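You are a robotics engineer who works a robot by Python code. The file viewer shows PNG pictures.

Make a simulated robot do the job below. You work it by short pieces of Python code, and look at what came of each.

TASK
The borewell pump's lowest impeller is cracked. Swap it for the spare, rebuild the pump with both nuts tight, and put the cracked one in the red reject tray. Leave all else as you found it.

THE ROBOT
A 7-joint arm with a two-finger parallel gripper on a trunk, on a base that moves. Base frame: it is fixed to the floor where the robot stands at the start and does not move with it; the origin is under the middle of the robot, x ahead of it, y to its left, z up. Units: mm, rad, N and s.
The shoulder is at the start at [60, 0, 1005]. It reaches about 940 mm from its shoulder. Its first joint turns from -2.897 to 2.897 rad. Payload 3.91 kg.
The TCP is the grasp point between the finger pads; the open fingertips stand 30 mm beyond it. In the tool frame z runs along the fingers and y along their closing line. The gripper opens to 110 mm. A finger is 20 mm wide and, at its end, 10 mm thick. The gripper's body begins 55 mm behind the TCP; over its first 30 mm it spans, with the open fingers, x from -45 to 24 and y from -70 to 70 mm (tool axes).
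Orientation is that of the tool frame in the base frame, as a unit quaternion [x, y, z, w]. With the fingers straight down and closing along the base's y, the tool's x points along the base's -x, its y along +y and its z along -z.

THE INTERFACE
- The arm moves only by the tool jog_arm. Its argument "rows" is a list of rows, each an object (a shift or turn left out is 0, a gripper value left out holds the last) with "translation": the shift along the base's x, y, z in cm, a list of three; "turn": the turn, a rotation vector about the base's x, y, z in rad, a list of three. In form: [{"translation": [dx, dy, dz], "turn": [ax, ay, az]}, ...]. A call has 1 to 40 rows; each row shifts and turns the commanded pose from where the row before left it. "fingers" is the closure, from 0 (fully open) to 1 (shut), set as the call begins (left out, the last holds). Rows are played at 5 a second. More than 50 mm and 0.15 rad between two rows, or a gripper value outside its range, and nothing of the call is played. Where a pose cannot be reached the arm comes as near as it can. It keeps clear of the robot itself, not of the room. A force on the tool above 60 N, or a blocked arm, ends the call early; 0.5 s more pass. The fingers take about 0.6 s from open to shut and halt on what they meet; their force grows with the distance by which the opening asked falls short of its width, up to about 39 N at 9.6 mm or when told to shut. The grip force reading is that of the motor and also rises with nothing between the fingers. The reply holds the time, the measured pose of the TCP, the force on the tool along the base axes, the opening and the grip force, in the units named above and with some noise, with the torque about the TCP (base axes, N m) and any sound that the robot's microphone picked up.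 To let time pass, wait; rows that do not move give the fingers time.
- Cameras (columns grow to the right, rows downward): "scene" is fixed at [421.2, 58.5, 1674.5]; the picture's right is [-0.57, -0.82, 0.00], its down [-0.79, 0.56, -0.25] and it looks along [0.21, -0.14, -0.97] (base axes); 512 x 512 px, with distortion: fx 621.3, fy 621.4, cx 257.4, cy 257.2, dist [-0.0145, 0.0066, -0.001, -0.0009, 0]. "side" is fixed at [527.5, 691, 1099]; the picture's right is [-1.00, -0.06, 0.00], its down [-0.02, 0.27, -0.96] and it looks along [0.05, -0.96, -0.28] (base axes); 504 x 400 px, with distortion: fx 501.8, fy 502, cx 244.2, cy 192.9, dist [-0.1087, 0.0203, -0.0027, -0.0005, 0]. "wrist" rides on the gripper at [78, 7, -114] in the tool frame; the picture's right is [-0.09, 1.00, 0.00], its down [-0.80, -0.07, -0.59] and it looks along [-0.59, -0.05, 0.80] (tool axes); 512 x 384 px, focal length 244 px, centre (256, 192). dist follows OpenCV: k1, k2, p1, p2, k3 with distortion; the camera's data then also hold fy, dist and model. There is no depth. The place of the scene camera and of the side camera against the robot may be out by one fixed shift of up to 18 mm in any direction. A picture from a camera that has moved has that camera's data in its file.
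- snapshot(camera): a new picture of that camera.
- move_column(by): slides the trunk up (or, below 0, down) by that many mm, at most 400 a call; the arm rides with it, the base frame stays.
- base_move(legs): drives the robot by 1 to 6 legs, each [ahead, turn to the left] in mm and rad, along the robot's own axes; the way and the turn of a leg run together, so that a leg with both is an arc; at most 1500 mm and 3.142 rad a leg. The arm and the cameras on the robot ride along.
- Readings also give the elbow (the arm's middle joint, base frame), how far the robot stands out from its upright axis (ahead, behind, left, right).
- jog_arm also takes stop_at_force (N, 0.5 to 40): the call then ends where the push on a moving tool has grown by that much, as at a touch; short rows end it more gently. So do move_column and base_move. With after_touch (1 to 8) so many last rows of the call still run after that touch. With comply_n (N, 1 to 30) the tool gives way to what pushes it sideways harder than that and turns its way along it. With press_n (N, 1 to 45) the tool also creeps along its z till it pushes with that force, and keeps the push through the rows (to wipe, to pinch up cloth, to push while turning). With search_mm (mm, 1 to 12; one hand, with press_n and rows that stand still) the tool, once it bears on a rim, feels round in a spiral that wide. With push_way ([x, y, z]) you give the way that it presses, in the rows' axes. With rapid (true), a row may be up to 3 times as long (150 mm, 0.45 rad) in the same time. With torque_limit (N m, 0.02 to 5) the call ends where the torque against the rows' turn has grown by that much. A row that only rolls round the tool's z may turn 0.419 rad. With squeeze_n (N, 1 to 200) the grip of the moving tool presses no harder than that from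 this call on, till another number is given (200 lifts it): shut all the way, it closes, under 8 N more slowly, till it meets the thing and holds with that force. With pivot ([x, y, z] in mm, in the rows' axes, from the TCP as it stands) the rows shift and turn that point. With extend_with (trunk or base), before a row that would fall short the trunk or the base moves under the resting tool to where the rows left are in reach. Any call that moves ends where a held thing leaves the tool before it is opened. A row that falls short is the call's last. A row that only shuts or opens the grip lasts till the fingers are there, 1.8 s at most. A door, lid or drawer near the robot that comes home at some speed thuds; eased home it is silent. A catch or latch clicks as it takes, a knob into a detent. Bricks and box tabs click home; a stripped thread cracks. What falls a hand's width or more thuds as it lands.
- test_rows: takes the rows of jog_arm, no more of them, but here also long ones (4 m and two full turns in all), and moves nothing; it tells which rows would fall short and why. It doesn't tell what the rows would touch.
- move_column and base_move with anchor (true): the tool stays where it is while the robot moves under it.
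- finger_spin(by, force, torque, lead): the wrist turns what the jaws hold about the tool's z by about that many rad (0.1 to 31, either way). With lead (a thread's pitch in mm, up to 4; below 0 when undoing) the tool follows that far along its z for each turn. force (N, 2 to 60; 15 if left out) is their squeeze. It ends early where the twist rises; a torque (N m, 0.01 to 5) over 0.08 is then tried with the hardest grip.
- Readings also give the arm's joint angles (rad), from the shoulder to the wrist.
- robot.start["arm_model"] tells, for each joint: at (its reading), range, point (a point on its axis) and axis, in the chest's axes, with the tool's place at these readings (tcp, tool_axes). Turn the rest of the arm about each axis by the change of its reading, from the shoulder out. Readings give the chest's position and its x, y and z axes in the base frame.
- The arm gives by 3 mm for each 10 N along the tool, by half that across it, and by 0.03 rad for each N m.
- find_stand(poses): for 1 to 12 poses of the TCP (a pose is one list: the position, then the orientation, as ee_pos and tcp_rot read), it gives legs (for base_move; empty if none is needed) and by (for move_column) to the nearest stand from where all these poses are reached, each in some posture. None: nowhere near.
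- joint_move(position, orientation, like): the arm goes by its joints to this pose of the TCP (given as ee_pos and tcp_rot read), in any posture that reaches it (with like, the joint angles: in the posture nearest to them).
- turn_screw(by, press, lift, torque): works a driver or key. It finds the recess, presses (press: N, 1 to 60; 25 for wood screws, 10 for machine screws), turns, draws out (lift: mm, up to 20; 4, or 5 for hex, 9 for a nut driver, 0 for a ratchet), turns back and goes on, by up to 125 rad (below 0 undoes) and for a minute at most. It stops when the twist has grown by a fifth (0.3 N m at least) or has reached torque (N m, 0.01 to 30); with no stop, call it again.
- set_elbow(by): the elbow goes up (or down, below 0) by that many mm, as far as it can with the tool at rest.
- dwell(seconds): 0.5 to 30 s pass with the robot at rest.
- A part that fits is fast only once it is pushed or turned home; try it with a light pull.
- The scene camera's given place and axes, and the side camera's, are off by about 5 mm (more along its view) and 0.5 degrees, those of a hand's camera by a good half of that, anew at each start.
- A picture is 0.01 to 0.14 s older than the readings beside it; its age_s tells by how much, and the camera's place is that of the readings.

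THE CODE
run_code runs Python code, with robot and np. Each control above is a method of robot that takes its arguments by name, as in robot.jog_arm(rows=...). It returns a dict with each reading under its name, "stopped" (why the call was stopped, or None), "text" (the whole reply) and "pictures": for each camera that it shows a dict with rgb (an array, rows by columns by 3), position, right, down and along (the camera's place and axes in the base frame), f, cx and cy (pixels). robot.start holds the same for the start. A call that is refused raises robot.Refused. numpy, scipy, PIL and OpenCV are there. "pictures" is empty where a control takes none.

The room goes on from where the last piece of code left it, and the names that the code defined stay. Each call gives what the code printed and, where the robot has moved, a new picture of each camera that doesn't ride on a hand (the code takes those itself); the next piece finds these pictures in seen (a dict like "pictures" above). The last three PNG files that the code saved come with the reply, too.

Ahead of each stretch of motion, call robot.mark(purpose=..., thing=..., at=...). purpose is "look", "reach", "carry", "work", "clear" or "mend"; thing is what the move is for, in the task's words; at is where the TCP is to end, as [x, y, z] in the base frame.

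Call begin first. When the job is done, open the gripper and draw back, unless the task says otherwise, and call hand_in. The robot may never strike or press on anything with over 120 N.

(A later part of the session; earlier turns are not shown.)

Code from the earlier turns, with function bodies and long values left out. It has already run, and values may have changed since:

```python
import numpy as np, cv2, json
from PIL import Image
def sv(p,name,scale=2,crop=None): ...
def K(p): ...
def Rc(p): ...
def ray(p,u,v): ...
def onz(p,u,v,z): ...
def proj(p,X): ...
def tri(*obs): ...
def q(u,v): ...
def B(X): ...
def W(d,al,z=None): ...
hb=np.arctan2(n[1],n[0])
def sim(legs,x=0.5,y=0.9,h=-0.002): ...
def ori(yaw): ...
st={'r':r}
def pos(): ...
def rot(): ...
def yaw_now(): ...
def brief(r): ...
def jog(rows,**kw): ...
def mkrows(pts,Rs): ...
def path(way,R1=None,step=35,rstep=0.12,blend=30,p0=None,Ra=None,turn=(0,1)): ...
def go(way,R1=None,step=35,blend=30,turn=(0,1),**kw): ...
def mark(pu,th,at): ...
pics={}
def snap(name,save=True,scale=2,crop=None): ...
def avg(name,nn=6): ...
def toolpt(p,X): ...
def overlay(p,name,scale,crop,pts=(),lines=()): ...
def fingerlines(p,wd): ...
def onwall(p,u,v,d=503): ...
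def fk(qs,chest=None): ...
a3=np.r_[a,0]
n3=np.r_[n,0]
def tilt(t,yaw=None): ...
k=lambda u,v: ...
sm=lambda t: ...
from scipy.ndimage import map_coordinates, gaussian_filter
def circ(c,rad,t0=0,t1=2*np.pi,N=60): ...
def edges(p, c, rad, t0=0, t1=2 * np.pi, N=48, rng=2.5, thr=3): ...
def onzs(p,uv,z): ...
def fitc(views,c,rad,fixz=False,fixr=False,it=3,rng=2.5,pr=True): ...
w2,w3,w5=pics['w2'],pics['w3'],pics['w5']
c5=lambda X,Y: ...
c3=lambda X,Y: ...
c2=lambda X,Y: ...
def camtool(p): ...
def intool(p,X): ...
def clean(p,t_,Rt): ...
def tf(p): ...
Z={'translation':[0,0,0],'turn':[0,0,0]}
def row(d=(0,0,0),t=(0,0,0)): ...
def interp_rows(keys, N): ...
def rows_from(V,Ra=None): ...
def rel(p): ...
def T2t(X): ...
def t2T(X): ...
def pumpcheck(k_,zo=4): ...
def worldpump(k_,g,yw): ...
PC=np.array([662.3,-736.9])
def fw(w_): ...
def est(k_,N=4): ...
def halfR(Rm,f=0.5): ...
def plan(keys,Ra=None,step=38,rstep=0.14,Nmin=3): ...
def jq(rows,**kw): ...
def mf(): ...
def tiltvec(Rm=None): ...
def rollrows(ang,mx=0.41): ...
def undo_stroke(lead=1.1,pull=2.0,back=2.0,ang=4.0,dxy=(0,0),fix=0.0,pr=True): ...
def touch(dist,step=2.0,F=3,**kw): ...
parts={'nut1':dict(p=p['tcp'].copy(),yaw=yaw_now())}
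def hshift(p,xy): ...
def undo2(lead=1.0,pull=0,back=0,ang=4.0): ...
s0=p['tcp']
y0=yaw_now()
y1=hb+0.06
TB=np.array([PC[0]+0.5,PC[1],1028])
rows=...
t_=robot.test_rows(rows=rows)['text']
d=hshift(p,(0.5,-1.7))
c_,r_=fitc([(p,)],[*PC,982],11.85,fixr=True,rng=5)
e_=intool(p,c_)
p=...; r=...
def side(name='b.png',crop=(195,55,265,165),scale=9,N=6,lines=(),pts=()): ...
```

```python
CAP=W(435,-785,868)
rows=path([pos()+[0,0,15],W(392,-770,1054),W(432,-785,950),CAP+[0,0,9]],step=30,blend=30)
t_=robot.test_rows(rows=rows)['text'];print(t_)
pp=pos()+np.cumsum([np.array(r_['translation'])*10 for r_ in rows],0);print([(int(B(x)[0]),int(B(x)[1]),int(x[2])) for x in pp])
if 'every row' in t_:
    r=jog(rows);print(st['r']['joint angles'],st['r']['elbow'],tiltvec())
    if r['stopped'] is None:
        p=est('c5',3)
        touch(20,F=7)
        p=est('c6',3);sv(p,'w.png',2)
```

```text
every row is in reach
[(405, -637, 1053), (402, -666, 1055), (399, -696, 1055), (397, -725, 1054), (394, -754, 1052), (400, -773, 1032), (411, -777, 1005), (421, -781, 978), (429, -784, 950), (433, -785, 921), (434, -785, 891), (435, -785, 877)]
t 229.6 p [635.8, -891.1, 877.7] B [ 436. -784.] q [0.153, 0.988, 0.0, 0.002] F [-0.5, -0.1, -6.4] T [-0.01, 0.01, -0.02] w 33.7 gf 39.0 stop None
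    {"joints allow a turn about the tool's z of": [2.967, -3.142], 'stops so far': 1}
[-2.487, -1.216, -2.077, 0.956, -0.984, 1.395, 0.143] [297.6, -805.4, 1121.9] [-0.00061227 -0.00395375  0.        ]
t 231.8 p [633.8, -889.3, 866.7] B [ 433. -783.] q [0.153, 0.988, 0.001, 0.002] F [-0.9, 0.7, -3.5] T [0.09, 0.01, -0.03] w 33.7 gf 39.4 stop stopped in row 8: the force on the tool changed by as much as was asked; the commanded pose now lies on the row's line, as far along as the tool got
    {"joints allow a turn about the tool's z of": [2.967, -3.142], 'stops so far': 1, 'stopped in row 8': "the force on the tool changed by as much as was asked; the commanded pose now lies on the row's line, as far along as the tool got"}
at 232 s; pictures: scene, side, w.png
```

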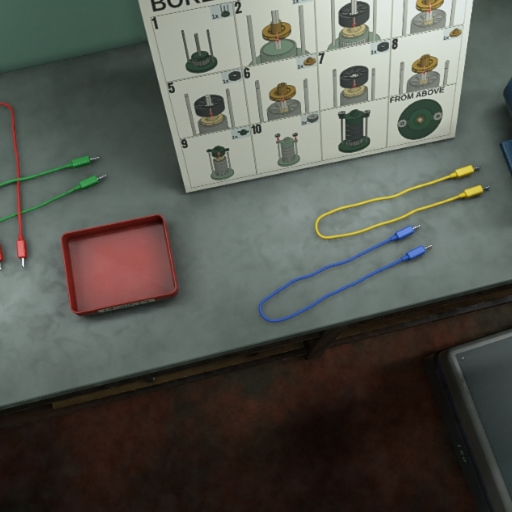

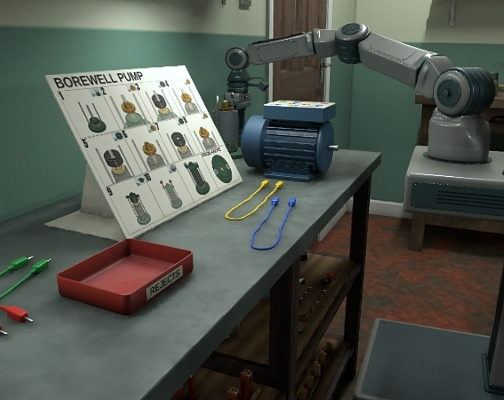

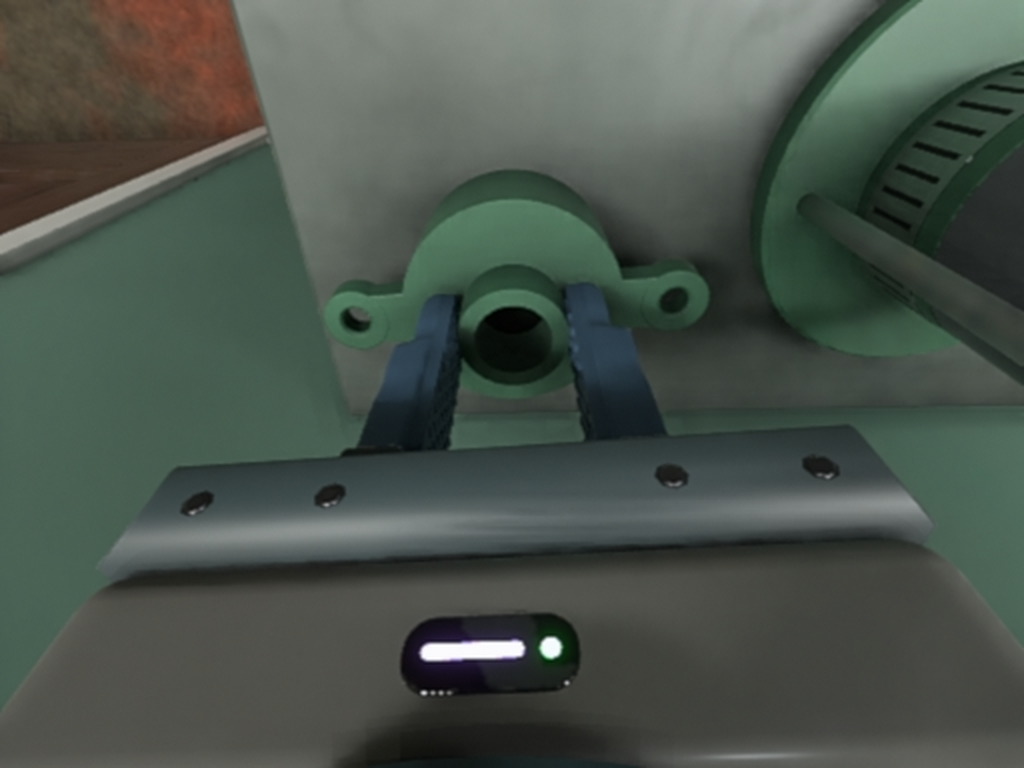

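```python
parts['cap']=dict(p=p['tcp'].copy(),yaw=yaw_now())
jq([row((0,0,-1))])
mark('clear','pump cap',pos()+[0,0,40])
jq([Z],fingers=fw(44))
PC=np.array([662.3,-738.2])
TH=np.array([*PC,1012])
rows=path([pos()+[0,0,45],W(405,-765,1022),W(405,-645,1026),TH],step=34,blend=35)
t_=robot.test_rows(rows=rows)['text'];print(t_)
if 'every row' in t_:
    mark('reach','top impeller',TH)
    r=jog(rows);print(st['r']['joint angles'],tiltvec())
    p=est('i4a',6);sv(p,'a.png',6,(160,60,360,200))
```

```text
every row is in reach
t 235.5 p [661.5, -738.4, 1012.3] B [ 405. -633.] q [0.153, 0.988, -0.004, -0.001] F [0.1, 0.2, 0.9] T [-0.02, 0.02, -0.04] w 43.7 gf 0.0 stop None
    {"joints allow a turn about the tool's z of": [2.793, -3.491], 'stops so far': 1}
[-2.625, -1.004, -1.97, 1.058, -0.897, 1.552, 0.401] [-0.00760127  0.00320138  0.        ]
at 236 s; pictures: scene, side, a.png
```

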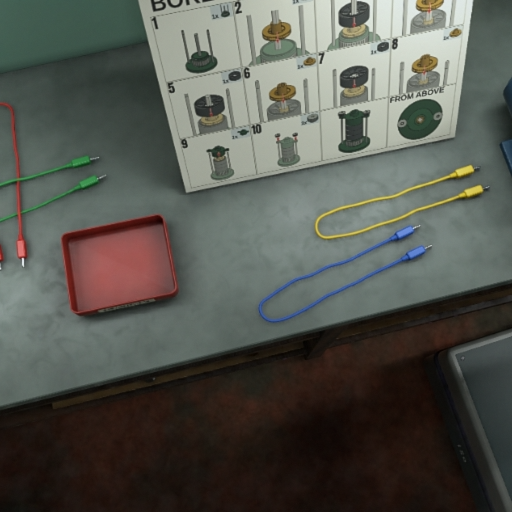

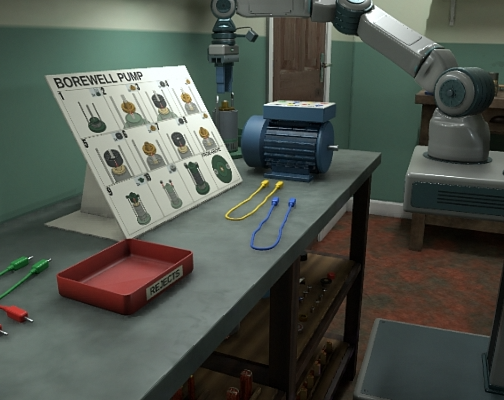

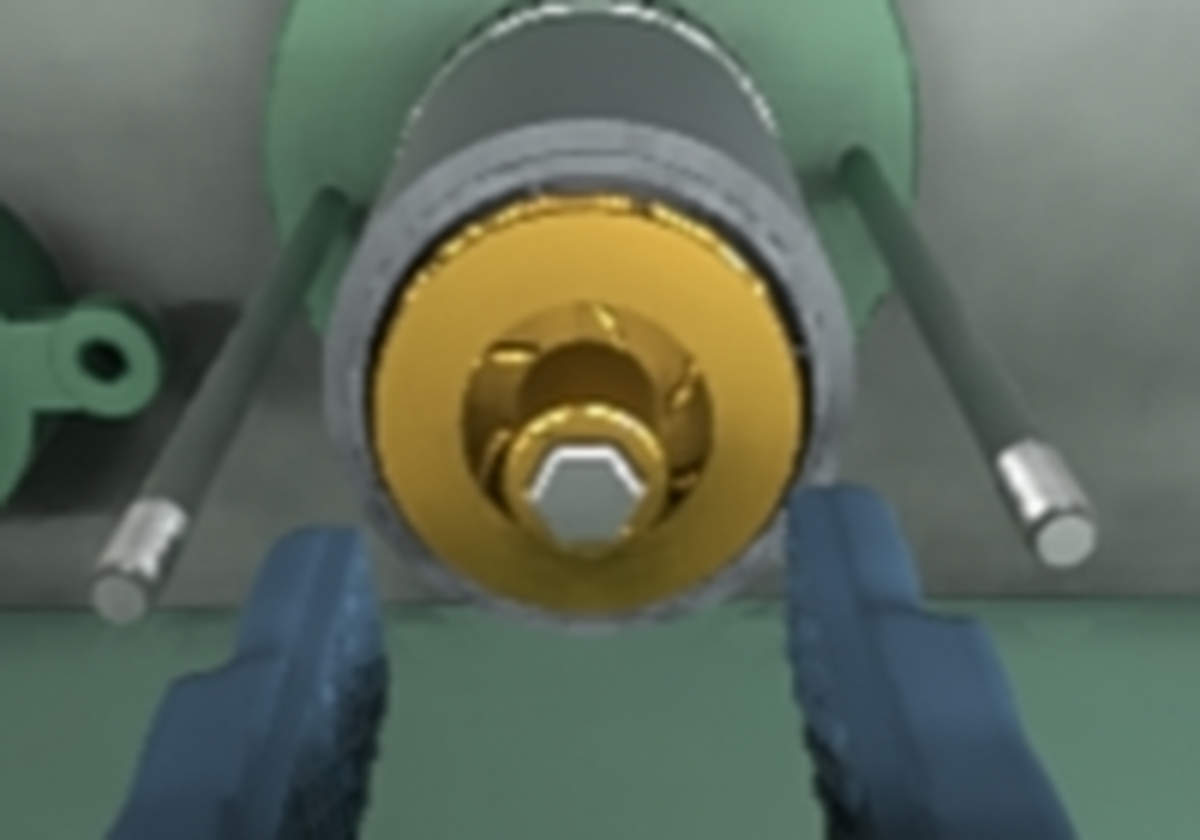

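```python
def ortho(p,c,z,half=20,res=0.08):
    # top view of the plane at z: up = toward the wall, left = +along (as the robot sees it)
    N=int(2*half/res);g=(np.arange(N)-(N-1)/2)*res
    Dd,Aa=np.meshgrid(-g,-g,indexing='ij')
    X=np.array([c[0],c[1],z])+Dd[...,None]*n3+Aa[...,None]*a3
    uv=proj(p,X.reshape(-1,3)).reshape(N,N,2).astype(np.float32)
    return cv2.remap(p['rgb'],uv[...,0],uv[...,1],cv2.INTER_CUBIC)
def hexpts(c,af,ang,z):
    t=hb+ang+np.pi/6+np.arange(7)*np.pi/3;R_=af/2/np.cos(np.pi/6)
    return np.c_[c[0]+R_*np.cos(t),c[1]+R_*np.sin(t),np.full(7,z)]
def fithex(p,c,z,af,ang=None,rng=1.5,pr=True,sides=range(6),fixaf=False):
    # ang: direction of a flat's normal from the bench normal, anticlockwise from above
    im=gaussian_filter(p['rgb'].astype(float),(0.4,0.4,0));c=np.array(c[:2],float)
    def samp(X):
        uv=proj(p,X);return np.array([map_coordinates(im[:,:,ch],[uv[:,1],uv[:,0]],order=3,prefilter=False) for ch in range(3)]).T
    def score(x):
        af_=af if fixaf else x[3];P_=[];Nn=[]
        for k_ in sides:
            t=hb+x[2]+k_*np.pi/3;nv=np.array([np.cos(t),np.sin(t),0]);tv=np.array([-nv[1],nv[0],0])
            for s_ in np.linspace(-0.24,0.24,9): P_.append(np.array([x[0],x[1],z])+nv*af_/2+tv*s_*af_);Nn.append(nv)
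        P_=np.array(P_);Nn=np.array(Nn)
        return -np.sqrt(np.linalg.norm(samp(P_+0.4*Nn)-samp(P_-0.4*Nn),axis=1)).mean()
    from scipy.optimize import minimize
    best=None
    for a0 in ([ang] if ang is not None else np.radians([-20,0,20])):
        x0=np.array([c[0],c[1],a0,af])
        s_=minimize(score,x0,method='Nelder-Mead',options=dict(initial_simplex=np.vstack([x0,x0+np.diag([0.5,0.5,0.12,0.5])]),xatol=0.005,fatol=1e-3))
        if best is None or s_.fun<best.fun: best=s_
    x=best.x;x[2]=(x[2]+np.pi/6)%(np.pi/3)-np.pi/6
    if fixaf: x[3]=af
    if pr: print('hex c',x[:2].round(2),'ang deg',round(np.degrees(x[2]),1),'af',round(x[3],2),'score',round(-best.fun,2))
    return x
p=pics['i4a'];cc=lambda X,Y:(160+(X+.5)/6-.5,60+(Y+.5)/6-.5)
DT,rd=fitc([(p,)],[*PC,930],36,fixz=True,rng=2);DT2,_=fitc([(p,)],[*PC,930],36,fixr=True,rng=2)
ax=DT[:2]
def zonaxis(p,uv,c):
    o,r_=ray(p,*uv);t=((np.array(c[:2])-o[:2])@r_[:2])/(r_[:2]@r_[:2]);return o+t*r_
print('shaft',zonaxis(p,cc(587,502),ax),'hub',zonaxis(p,cc(587,480),ax),'disc',zonaxis(p,cc(590,412),ax))
RR=onz(p,*cc(120,598),976);RL=onz(p,*cc(1065,541),976);print(RR,RL,np.linalg.norm(RR-RL),(RR+RL)/2)
for z,rad in [(939,28),(940,16),(956,10)]: fitc([(p,)],[*ax,z],rad,fixz=True,rng=2)
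hx=fithex(p,ax,960,11)
w2c=clean(w2,*camtool(w2));w3c=clean(w3,*camtool(w3))
SP,rs=fitc([(w2c,),(w3c,),(pics['k11'],)],[523.3,-777.2,809],28.5,rng=2)
o1=ortho(p,ax,960,18,0.06);o2=ortho(pics['k11'],SP,827,18,0.06);o3=ortho(w3c,SP,827,18,0.06)
Image.fromarray(np.hstack([o1,o2,o3])).save('a.png')
```

```text
c [ 661.15 -737.08  930.  ] B [ 403.9 -631.5] r 36.43 n [36] med 0.1
c [ 660.33 -736.74  932.27] B [ 403.  -631.5] r 36 n [36] med 0.1
shaft [ 661.12708512 -737.14315927  960.9971059 ] hub [ 661.12038862 -737.1590939   954.7077657 ] disc [ 661.25375179 -736.83787668  932.76636575]
[ 645.25782391 -788.4289882   976.        ] [ 679.18858331 -687.12550588  976.        ] 106.83488176773075 [ 662.22320361 -737.77724704  976.        ]
c [ 660.61 -737.    939.  ] B [ 403.3 -631.7] r 28.1 n [40] med 0.19
c [ 660.54 -737.02  940.  ] B [ 403.3 -631.7] r 16.62 n [43] med 0.1
c [ 660.44 -737.05  956.  ] B [ 403.2 -631.8] r 9.81 n [39] med 0.21
hex c [ 660.59 -737.06] ang deg 2.2 af 12.36 score 7.84
c [ 523.44 -778.43  808.65] B [ 290.3 -719.7] r 28.19 n [48, 48, 15] med 0.21
at 236 s; pictures: a.png
```

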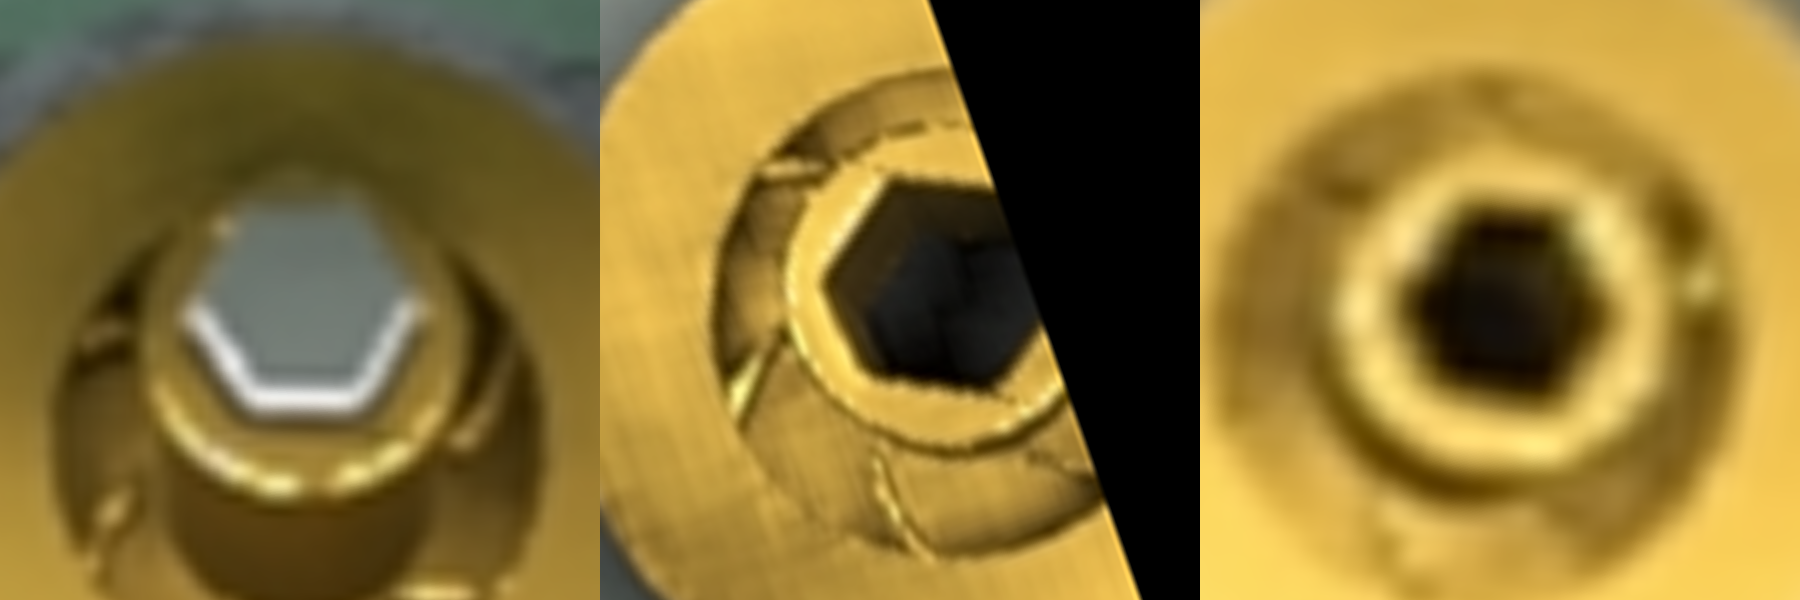

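```python
e_=intool(p,[660.55,-737.05,956]);print(e_)
d=hshift(p,e_[:2]);dz=-(e_[2]-17.5)
mark('reach','top impeller',pos()+d+[0,0,dz])
r=jog([row(d+[0,0,dz*0.22],-0.5*tiltvec()),row((0,0,dz*0.38)),row((0,0,dz*0.28)),row((0,0,dz*0.12))],fingers=fw(32),stop_at_force=6)
p=est('i4b');c_,r_=fitc([(p,1.2,5.1)],[*PC,939],28.1,fixr=True,rng=4);print(intool(p,c_))
c_,r_=fitc([(p,)],[*c_[:2],c_[2]+17],9.85,fixr=True,rng=2);e_=intool(p,c_);print(e_)
overlay(p,'a.png',6,(160,70,360,220),lines=[circ(c_,r_)])
```

```text
[ 1.31682114  1.02181659 56.25448803]
t 237.5 p [659.4, -738.4, 971.5] B [ 403. -633.] q [0.153, 0.988, 0.0, 0.002] F [-1.0, -0.1, 0.5] T [0.02, 0.0, 0.0] w 32.0 gf 0.0 stop None
    {"joints allow a turn about the tool's z of": [2.793, -3.491], 'stops so far': 1}
c [ 658.81 -736.09  947.89] B [ 401.3 -631.4] r 28.1 n [30] med 0.19
[ 1.51780728  1.65159011 24.47518355]
c [ 652.02 -734.22  975.65] B [ 394.3 -632.1] r 9.85 n [27] med 0.5
[ 8.44083836  1.41360502 -3.31225888]
at 237 s; pictures: scene, side, a.png
```

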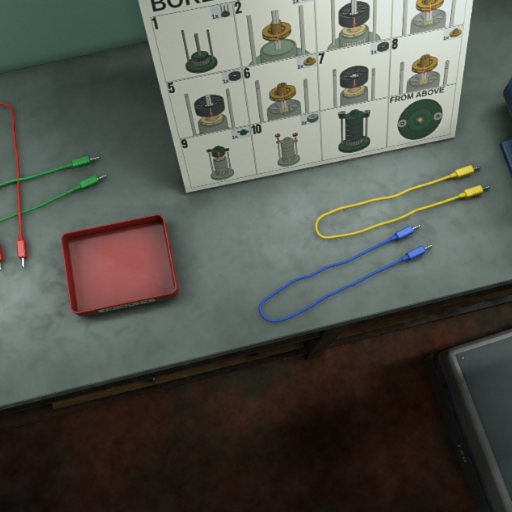

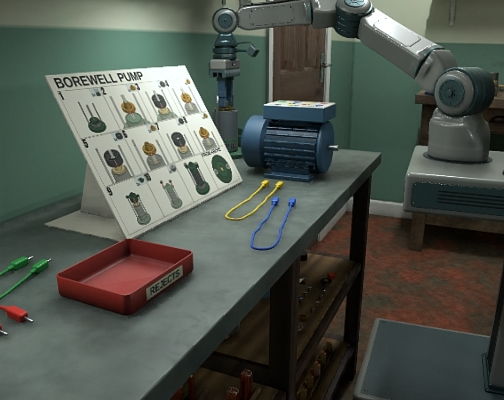

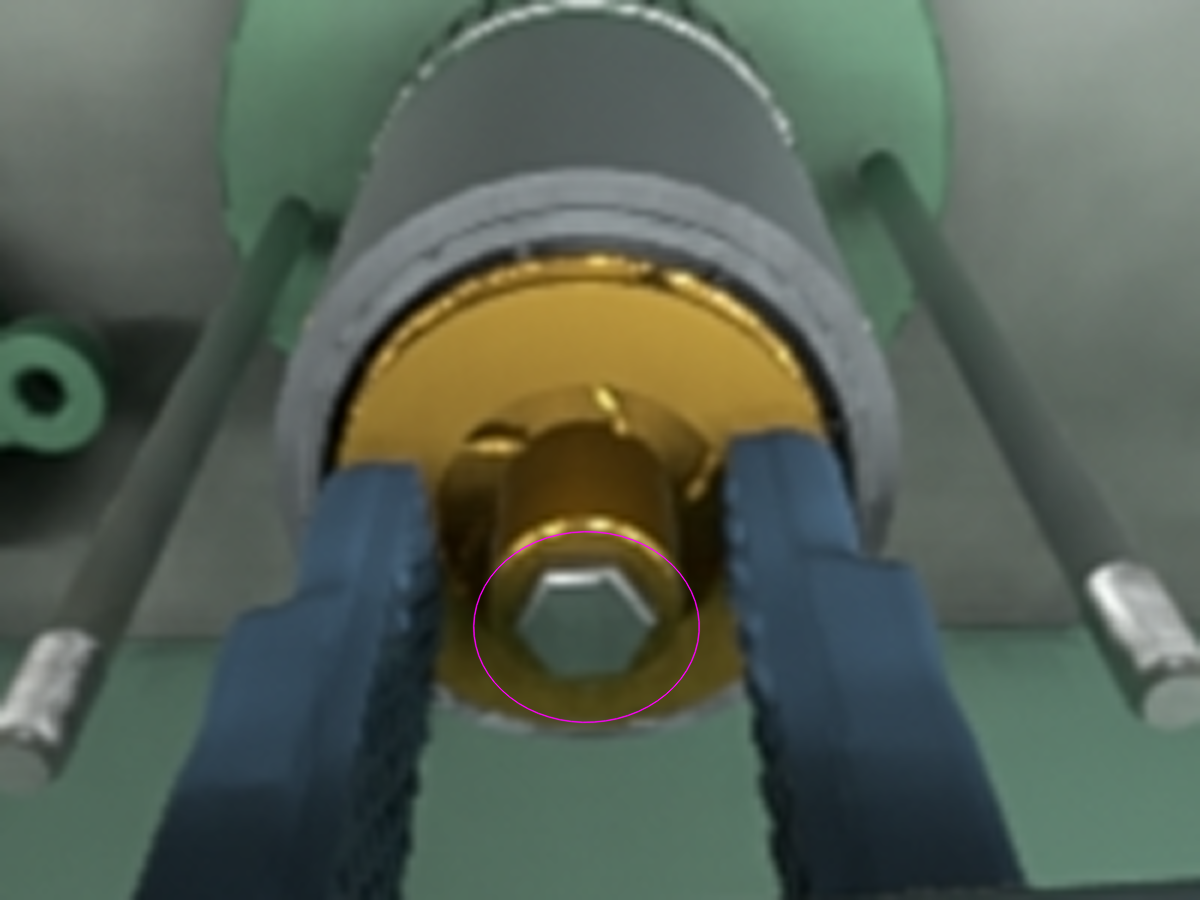

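```python
cc=lambda X,Y:(160+(X+.5)/6-.5,70+(Y+.5)/6-.5)
for z in (974,976,978):
    RR=onz(p,*cc(20,762),z);RL=onz(p,*cc(1178,702),z);print(z,np.linalg.norm(RR-RL).round(2),intool(p,(RR+RL)/2).round(2))
hx=fithex(p,onz(p,*cc(587,622),961),961,12,ang=0.03);e_=intool(p,[*hx[:2],961]);print(e_)
jog([row(hshift(p,(0.5*e_[0],0.7*e_[1]))),Z,Z],fingers=fw(14))
p=est('i4c');parts['I4']=dict(grip=p['tcp'].copy(),gyaw=yaw_now())
I4=W(75,-722,843)
mark('carry','top impeller',I4)
r=jog([row((0,0,2))]*2+[row((0,0,4.5))]*8+[Z,Z],stop_at_force=8)
p=est('i4d');sv(np.hstack([pics[k_]['rgb'][40:230,150:370] for k_ in ['i4c','i4d']]),'a.png',3.6)
side(pts=[[*PC,z] for z in (930,950,970)])
```

```text
974 108.28 [-3.83  0.78 -1.61]
976 106.3 [-2.36  0.89 -3.61]
978 104.33 [-0.89  1.01 -5.62]
hex c [ 659.8  -737.43] ang deg 3.1 af 12.14 score 7.09
[ 0.1155052   0.68293316 11.37488119]
t 238.4 p [660.8, -736.8, 972.1] B [ 403. -631.] q [0.153, 0.988, 0.0, 0.001] F [-0.8, -1.0, -0.2] T [-0.01, 0.05, 0.02] w 19.5 gf 22.4 stop None
    {'mean force': [-0.49, -0.7, 0.04], "joints allow a turn about the tool's z of": [2.793, -3.491], 'stops so far': 1}
t 241.0 p [661.2, -736.9, 1011.7] B [ 404. -631.] q [0.152, 0.988, 0.0, 0.002] F [0.8, -0.5, -0.9] T [-0.01, 0.03, 0.01] w 19.5 gf 22.1 stop None
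    {'mean force': [-0.02, 0.23, -1.16], "joints allow a turn about the tool's z of": [2.793, -3.491], 'stops so far': 1}
at 241 s; pictures: scene, side, a.png, b.png
```

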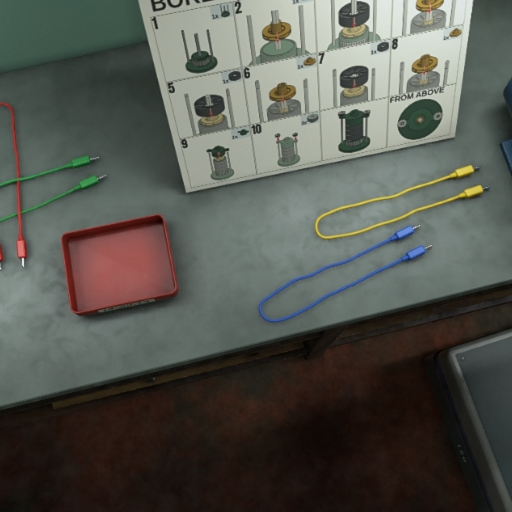

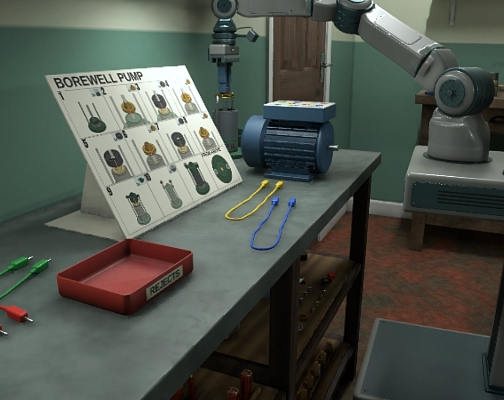

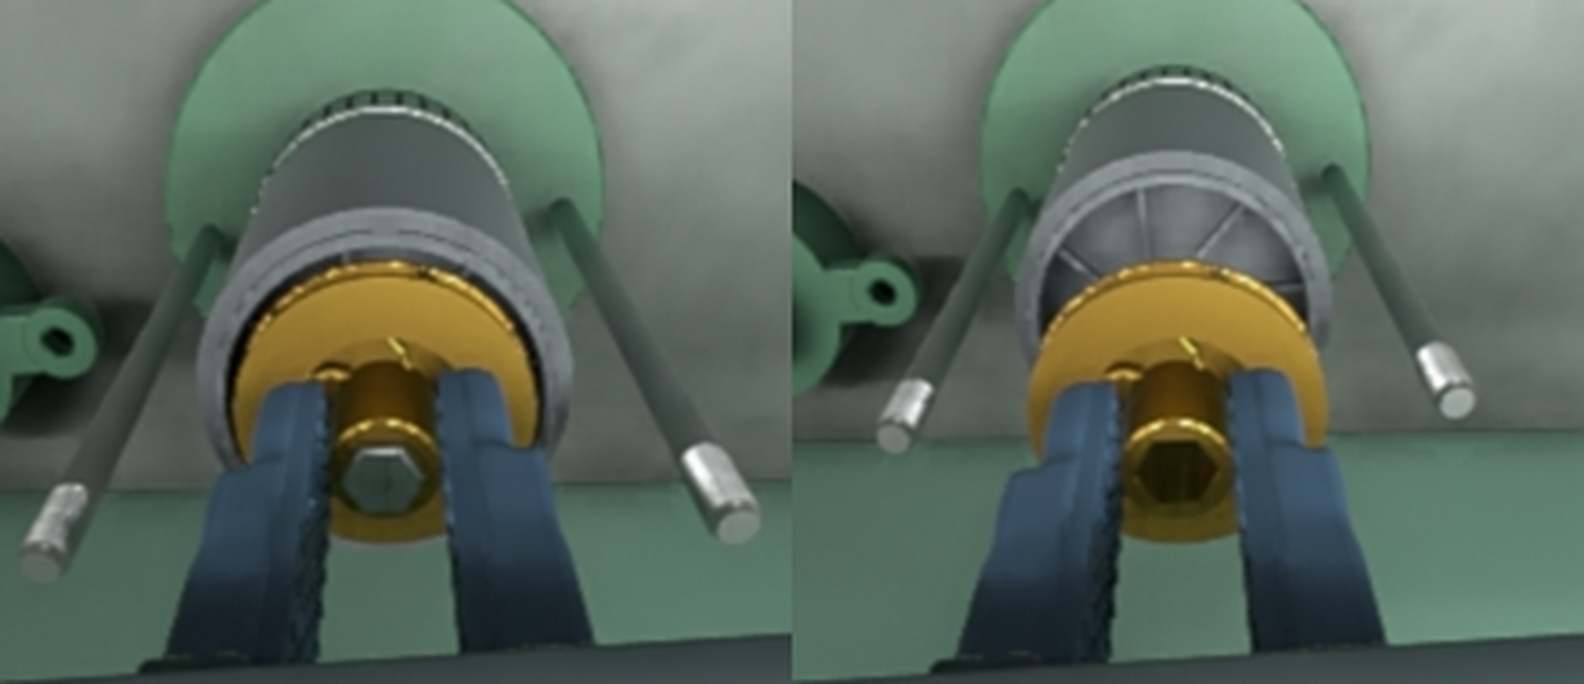

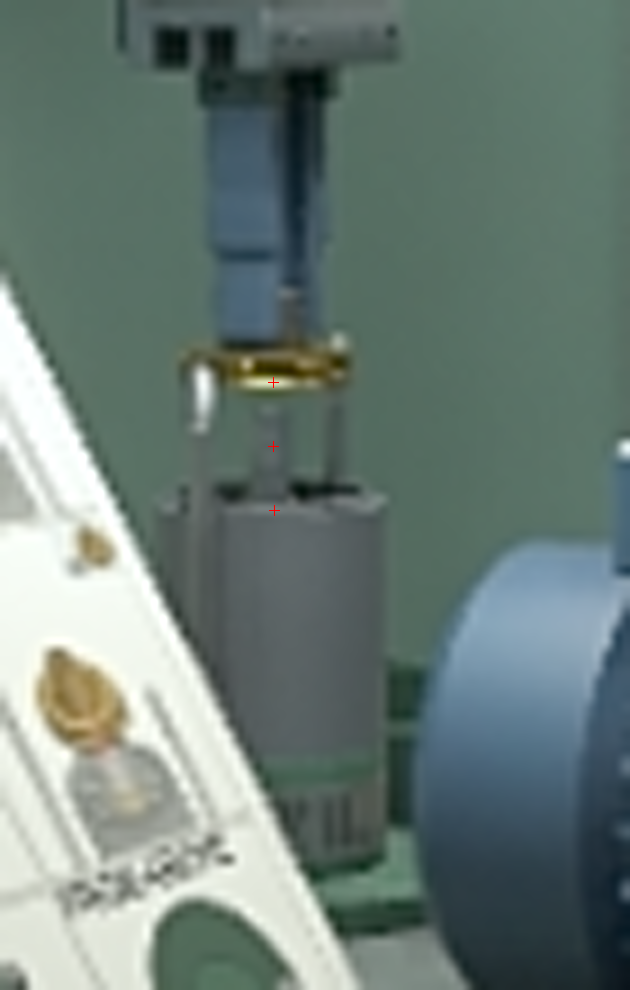

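```python
def carry_down(T,via,F=3,clear=8,step=36,R1=None,name=None):
    rows=path(list(via)+[T+[0,0,60],T+[0,0,clear]],R1,step=step,blend=50)
    t_=robot.test_rows(rows=rows)['text']
    if 'every row' not in t_: print(t_);return False
    r=jog(rows);print(st['r']['joint angles'],st['r']['elbow'],tiltvec().round(3))
    if r['stopped']: return False
    r=touch(clear+8,F=F)
    return r['stopped'] is not None
ok=carry_down(W(75,-722,842),[W(330,-640,1014),W(110,-715,960)])
p=est('i4e');sv(p,'w.png',2);print(ok)
```

```text
t 244.1 p [320.9, -701.8, 849.9] B [  74. -721.] q [0.152, 0.988, 0.0, 0.002] F [0.1, -0.1, -1.2] T [-0.02, 0.0, -0.02] w 19.5 gf 22.2 stop None
    {"joints allow a turn about the tool's z of": [2.793, -4.014], 'stops so far': 1}
[-1.782, -0.677, -1.887, 2.457, -1.052, 0.752, 0.703] [70.3, -770.3, 1298.6] [-0.001 -0.004  0.   ]
t 245.8 p [321.2, -703.2, 841.1] B [  75. -722.] q [0.152, 0.988, -0.001, 0.001] F [-0.2, 0.2, 0.1] T [0.02, 0.05, -0.04] w 19.5 gf 22.0 stop stopped in row 6: the force on the tool changed by as much as was asked; the commanded pose now lies on the row's line, as far along as the tool got
    {"joints allow a turn about the tool's z of": [2.793, -4.014], 'stops so far': 1, 'stopped in row 6': "the force on the tool changed by as much as was asked; the commanded pose now lies on the row's line, as far along as the tool got"}
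True
at 246 s; pictures: scene, side, w.png
```

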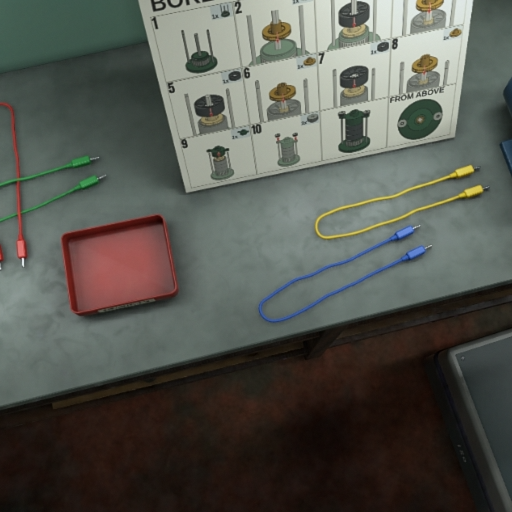

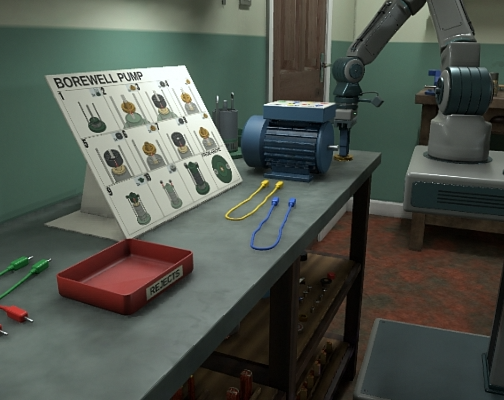

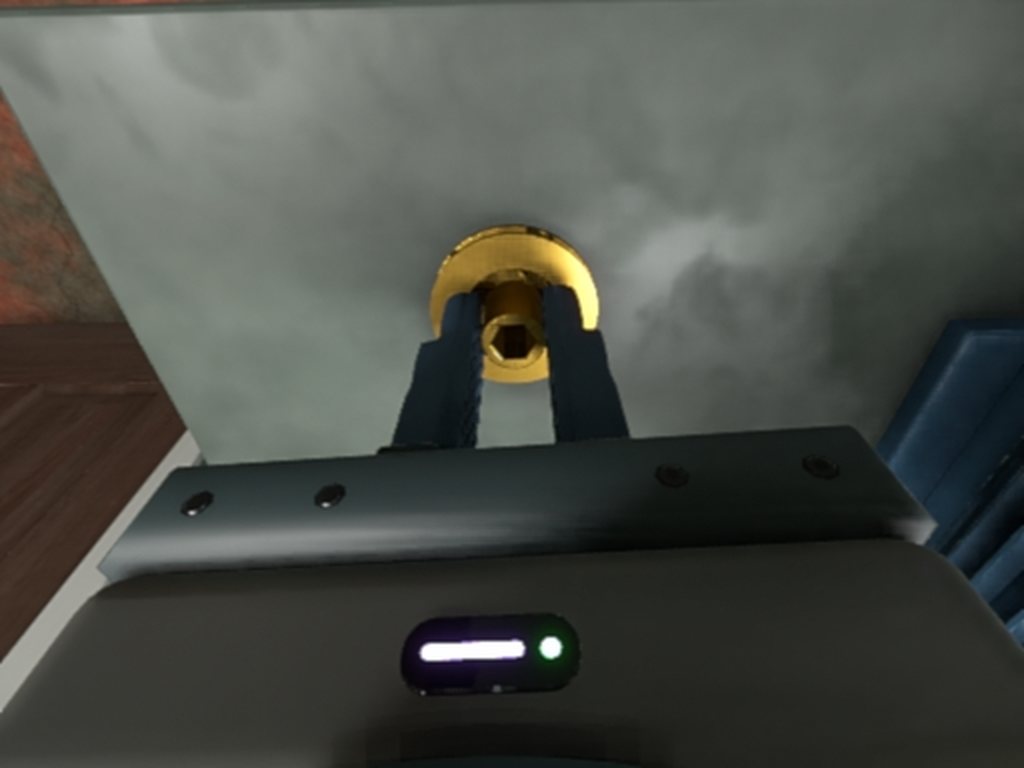

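```python
parts['I4'].update(p=p['tcp'].copy(),yaw=yaw_now())
YD=hb+0.06+0.9
def to_pump(z,y1,w_,thing,via=None,prev=''):
    p=est('tmp',1);s0=p['tcp'];y0=yaw_now();T=np.array([*PC,z]);b0=B(s0)
    mark('clear',prev,s0+[0,0,30]);jq([Z],fingers=fw(w_))
    keys=[(0,s0,y0),(0.18,s0+[0,0,55],y0+(y1-y0)*0.1),(0.55,W(0.45*b0[0]+0.55*310,0.45*b0[1]+0.55*-650,max(z,1015)-25),y0+(y1-y0)*0.6),(0.82,W(365,-637,max(z,1015)+8),y0+(y1-y0)*0.92),(1,T,y1)]
    rows=plan(keys,halfR(p['R']),step=42,rstep=0.145)
    t_=robot.test_rows(rows=rows)['text']
    if 'every row' not in t_: print(t_);return False
    mark('reach',thing,T);r=jog(rows);print(len(rows),st['r']['joint angles'],tiltvec().round(3));return r['stopped'] is None
PC=np.array([661.2,-737.3])
to_pump(1015,YD,86,'top diffuser',prev='top impeller')
p=est('d3a',6);sv(p,'a.png',5,(140,40,380,230))
```

```text
t 250.7 p [661.7, -739.3, 1014.8] B [ 405. -633.] q [-0.29, 0.957, 0.003, -0.001] F [0.4, -0.1, 0.0] T [0.0, 0.03, 0.07] w 86.2 gf 0.1 stop None
    {"joints allow a turn about the tool's z of": [3.665, -2.618], 'stops so far': 1}
19 [-2.606, -1.054, -1.862, 1.042, -0.977, 1.609, -0.469] [ 0.005  0.004 -0.   ]
at 251 s; pictures: scene, side, a.png
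```

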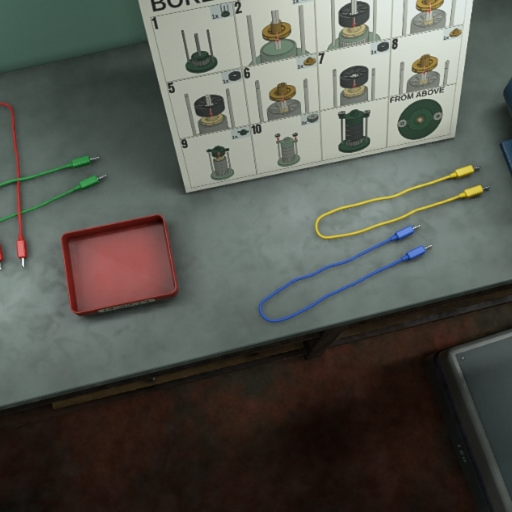

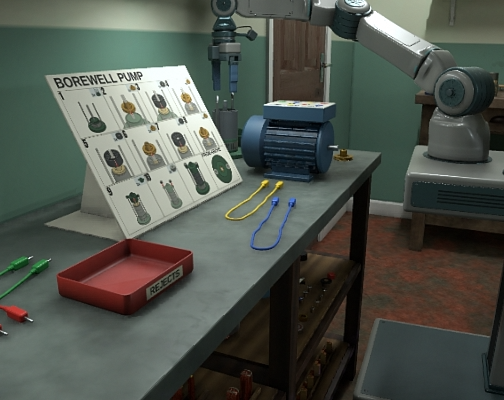

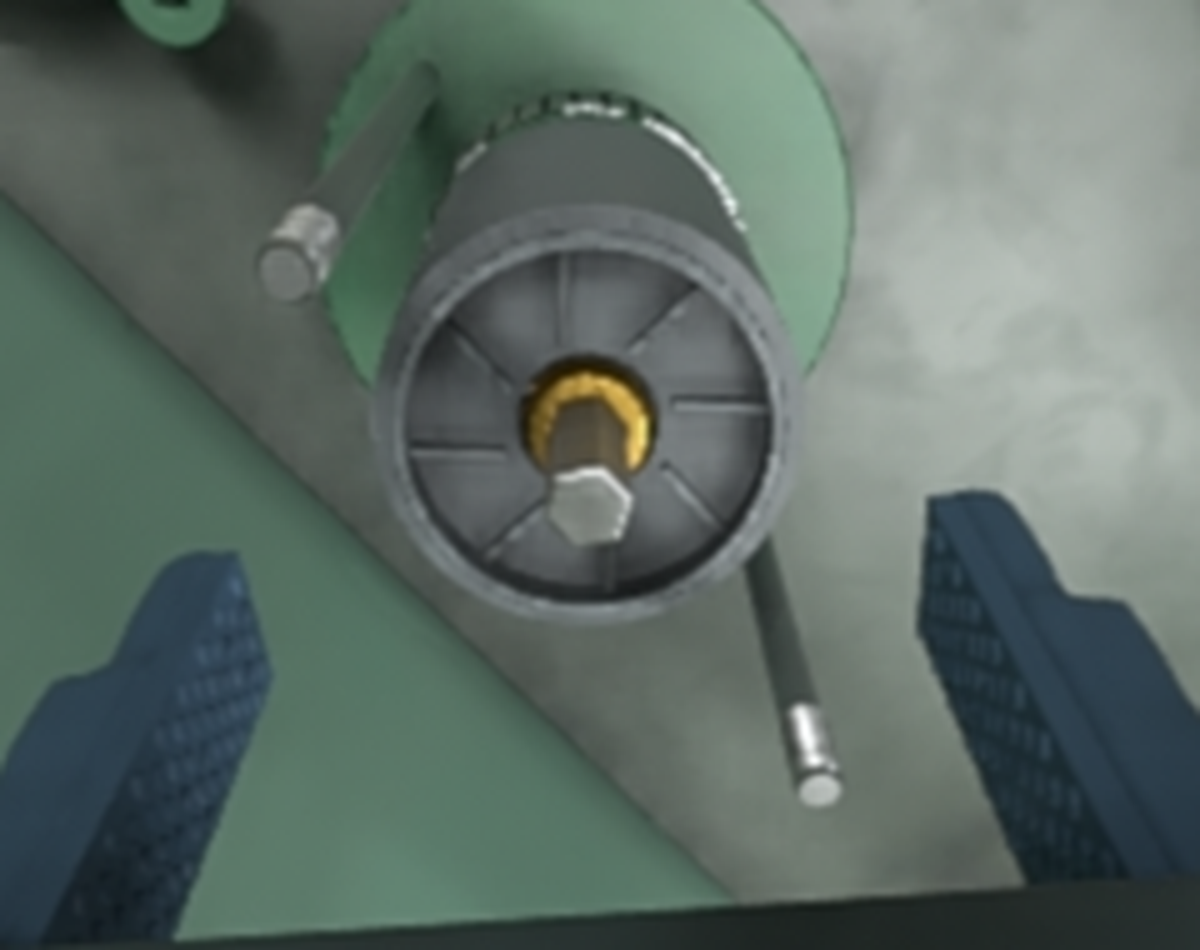

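```python
hx=fithex(p,onz(p,140+590/5,40+507/5,961),961,12,ang=0.05)
c_,r_=fitc([(p,)],[*hx[:2],930],36.3,fixz=True,rng=2);e_=intool(p,c_);print(e_,intool(p,[*hx[:2],961]))
def descend(p,xy,dz,thing,F=6,**kw):
    d=hshift(p,xy);mark('reach',thing,pos()+d+[0,0,dz])
    N=max(3,int(abs(dz)/9));w_=np.r_[0.7,np.ones(N-2),0.5];w_/=w_.sum()
    tv=tiltvec(p['R'])
    return jog([row(d+[0,0,dz*w_[0]],-0.6*tv)]+[row((0,0,dz*x)) for x in w_[1:]],stop_at_force=F,**kw)
# aim at the axis in the world, from the camera's own reckoning of the tool's place
dxy=np.r_[(c_[:2]+hx[:2])/2-p['tcp'][:2],0];xy=p['R'].inv().apply(dxy)[:2];print(xy)
r=descend(p,xy,-(e_[2]-12),'top diffuser')
p=est('d3b');hx=fithex(p,[*hx[:2]],961,12,ang=0.05);print(intool(p,[*hx[:2],961]))
c_,r_=fitc([(p,)],[*hx[:2],930],36.3,fixz=True,rng=3);print(intool(p,c_))
overlay(p,'a.png',4,(120,40,400,240),lines=[circ(c_,r_),hexpts(hx,hx[3],hx[2],961)])
```

```text
hex c [ 659.74 -739.49] ang deg 2.2 af 11.45 score 7.66
c [ 661.06 -738.69  930.  ] B [ 404.4 -633.1] r 36.24 n [46] med 0.1
[-0.3186554   0.98023169 85.38866138] [ 1.22254448  1.28699051 54.39008826]
[0.45168695 1.66123429]
t 254.2 p [660.6, -738.2, 943.0] B [ 404. -633.] q [-0.29, 0.957, -0.001, 0.002] F [-0.5, 0.9, -0.2] T [-0.01, 0.02, 0.01] w 86.2 gf 0.0 stop None
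    {"joints allow a turn about the tool's z of": [3.665, -2.618], 'stops so far': 1}
hex c [ 659.5  -738.91] ang deg 0.4 af 12.02 score 7.71
[  1.50108535  -0.22255907 -17.27438561]
c [ 659.03 -740.17  930.  ] B [ 403.  -635.2] r 36.07 n [27] med 0.53
[ 2.7070475  -0.93251846 13.72295954]
at 254 s; pictures: scene, side, a.png
```

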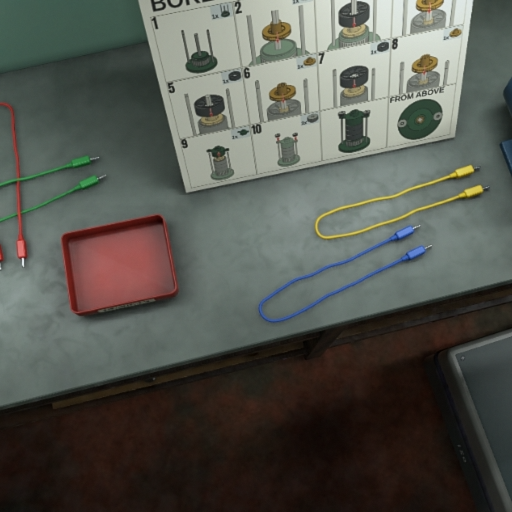

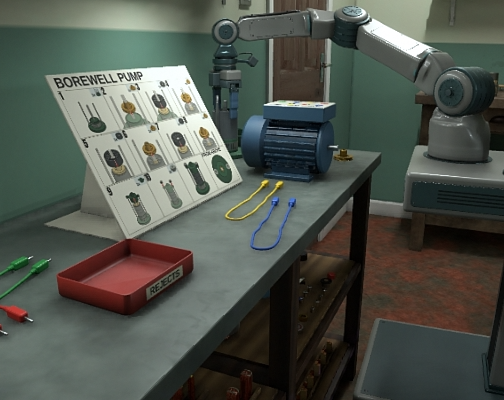

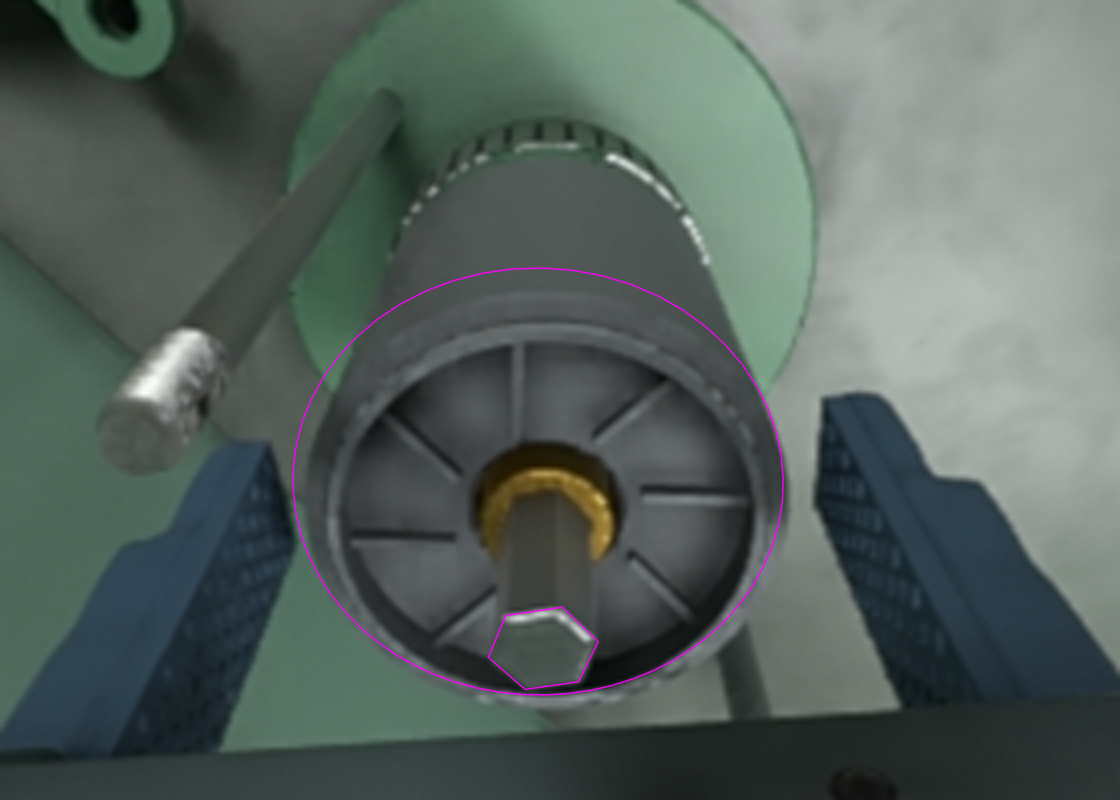

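```python
jog([Z,Z],fingers=fw(66))
p=est('d3c');parts['D3']=dict(grip=p['tcp'].copy(),gyaw=yaw_now())
D3=W(70,-805,840)
mark('carry','top diffuser',D3)
r=jog([row((0,0,2))]*2+[row((0,0,5))]*13+[Z,Z],stop_at_force=8)
p=est('d3d');sv(np.hstack([pics[k_]['rgb'][30:240,130:390] for k_ in ['d3c','d3d']]),'a.png',3)
_=side(pts=[[*PC,z] for z in (900,930,950,970)])
```

```text
t 254.9 p [660.7, -738.1, 942.8] B [ 404. -633.] q [-0.29, 0.957, -0.001, 0.002] F [-0.2, 0.3, -0.5] T [0.0, 0.01, -0.03] w 72.1 gf 21.4 stop None
    {'mean force': [-0.11, 0.02, -0.22], "joints allow a turn about the tool's z of": [3.665, -2.618], 'stops so far': 1}
t 258.5 p [660.7, -738.1, 1010.9] B [ 404. -633.] q [-0.29, 0.957, 0.0, 0.002] F [-0.8, -1.3, -0.9] T [0.04, 0.0, -0.01] w 72.1 gf 22.0 stop None
    {'mean force': [-0.05, 0.01, -0.79], "joints allow a turn about the tool's z of": [3.665, -2.618], 'stops so far': 1}
at 259 s; pictures: scene, side, a.png, b.png
```

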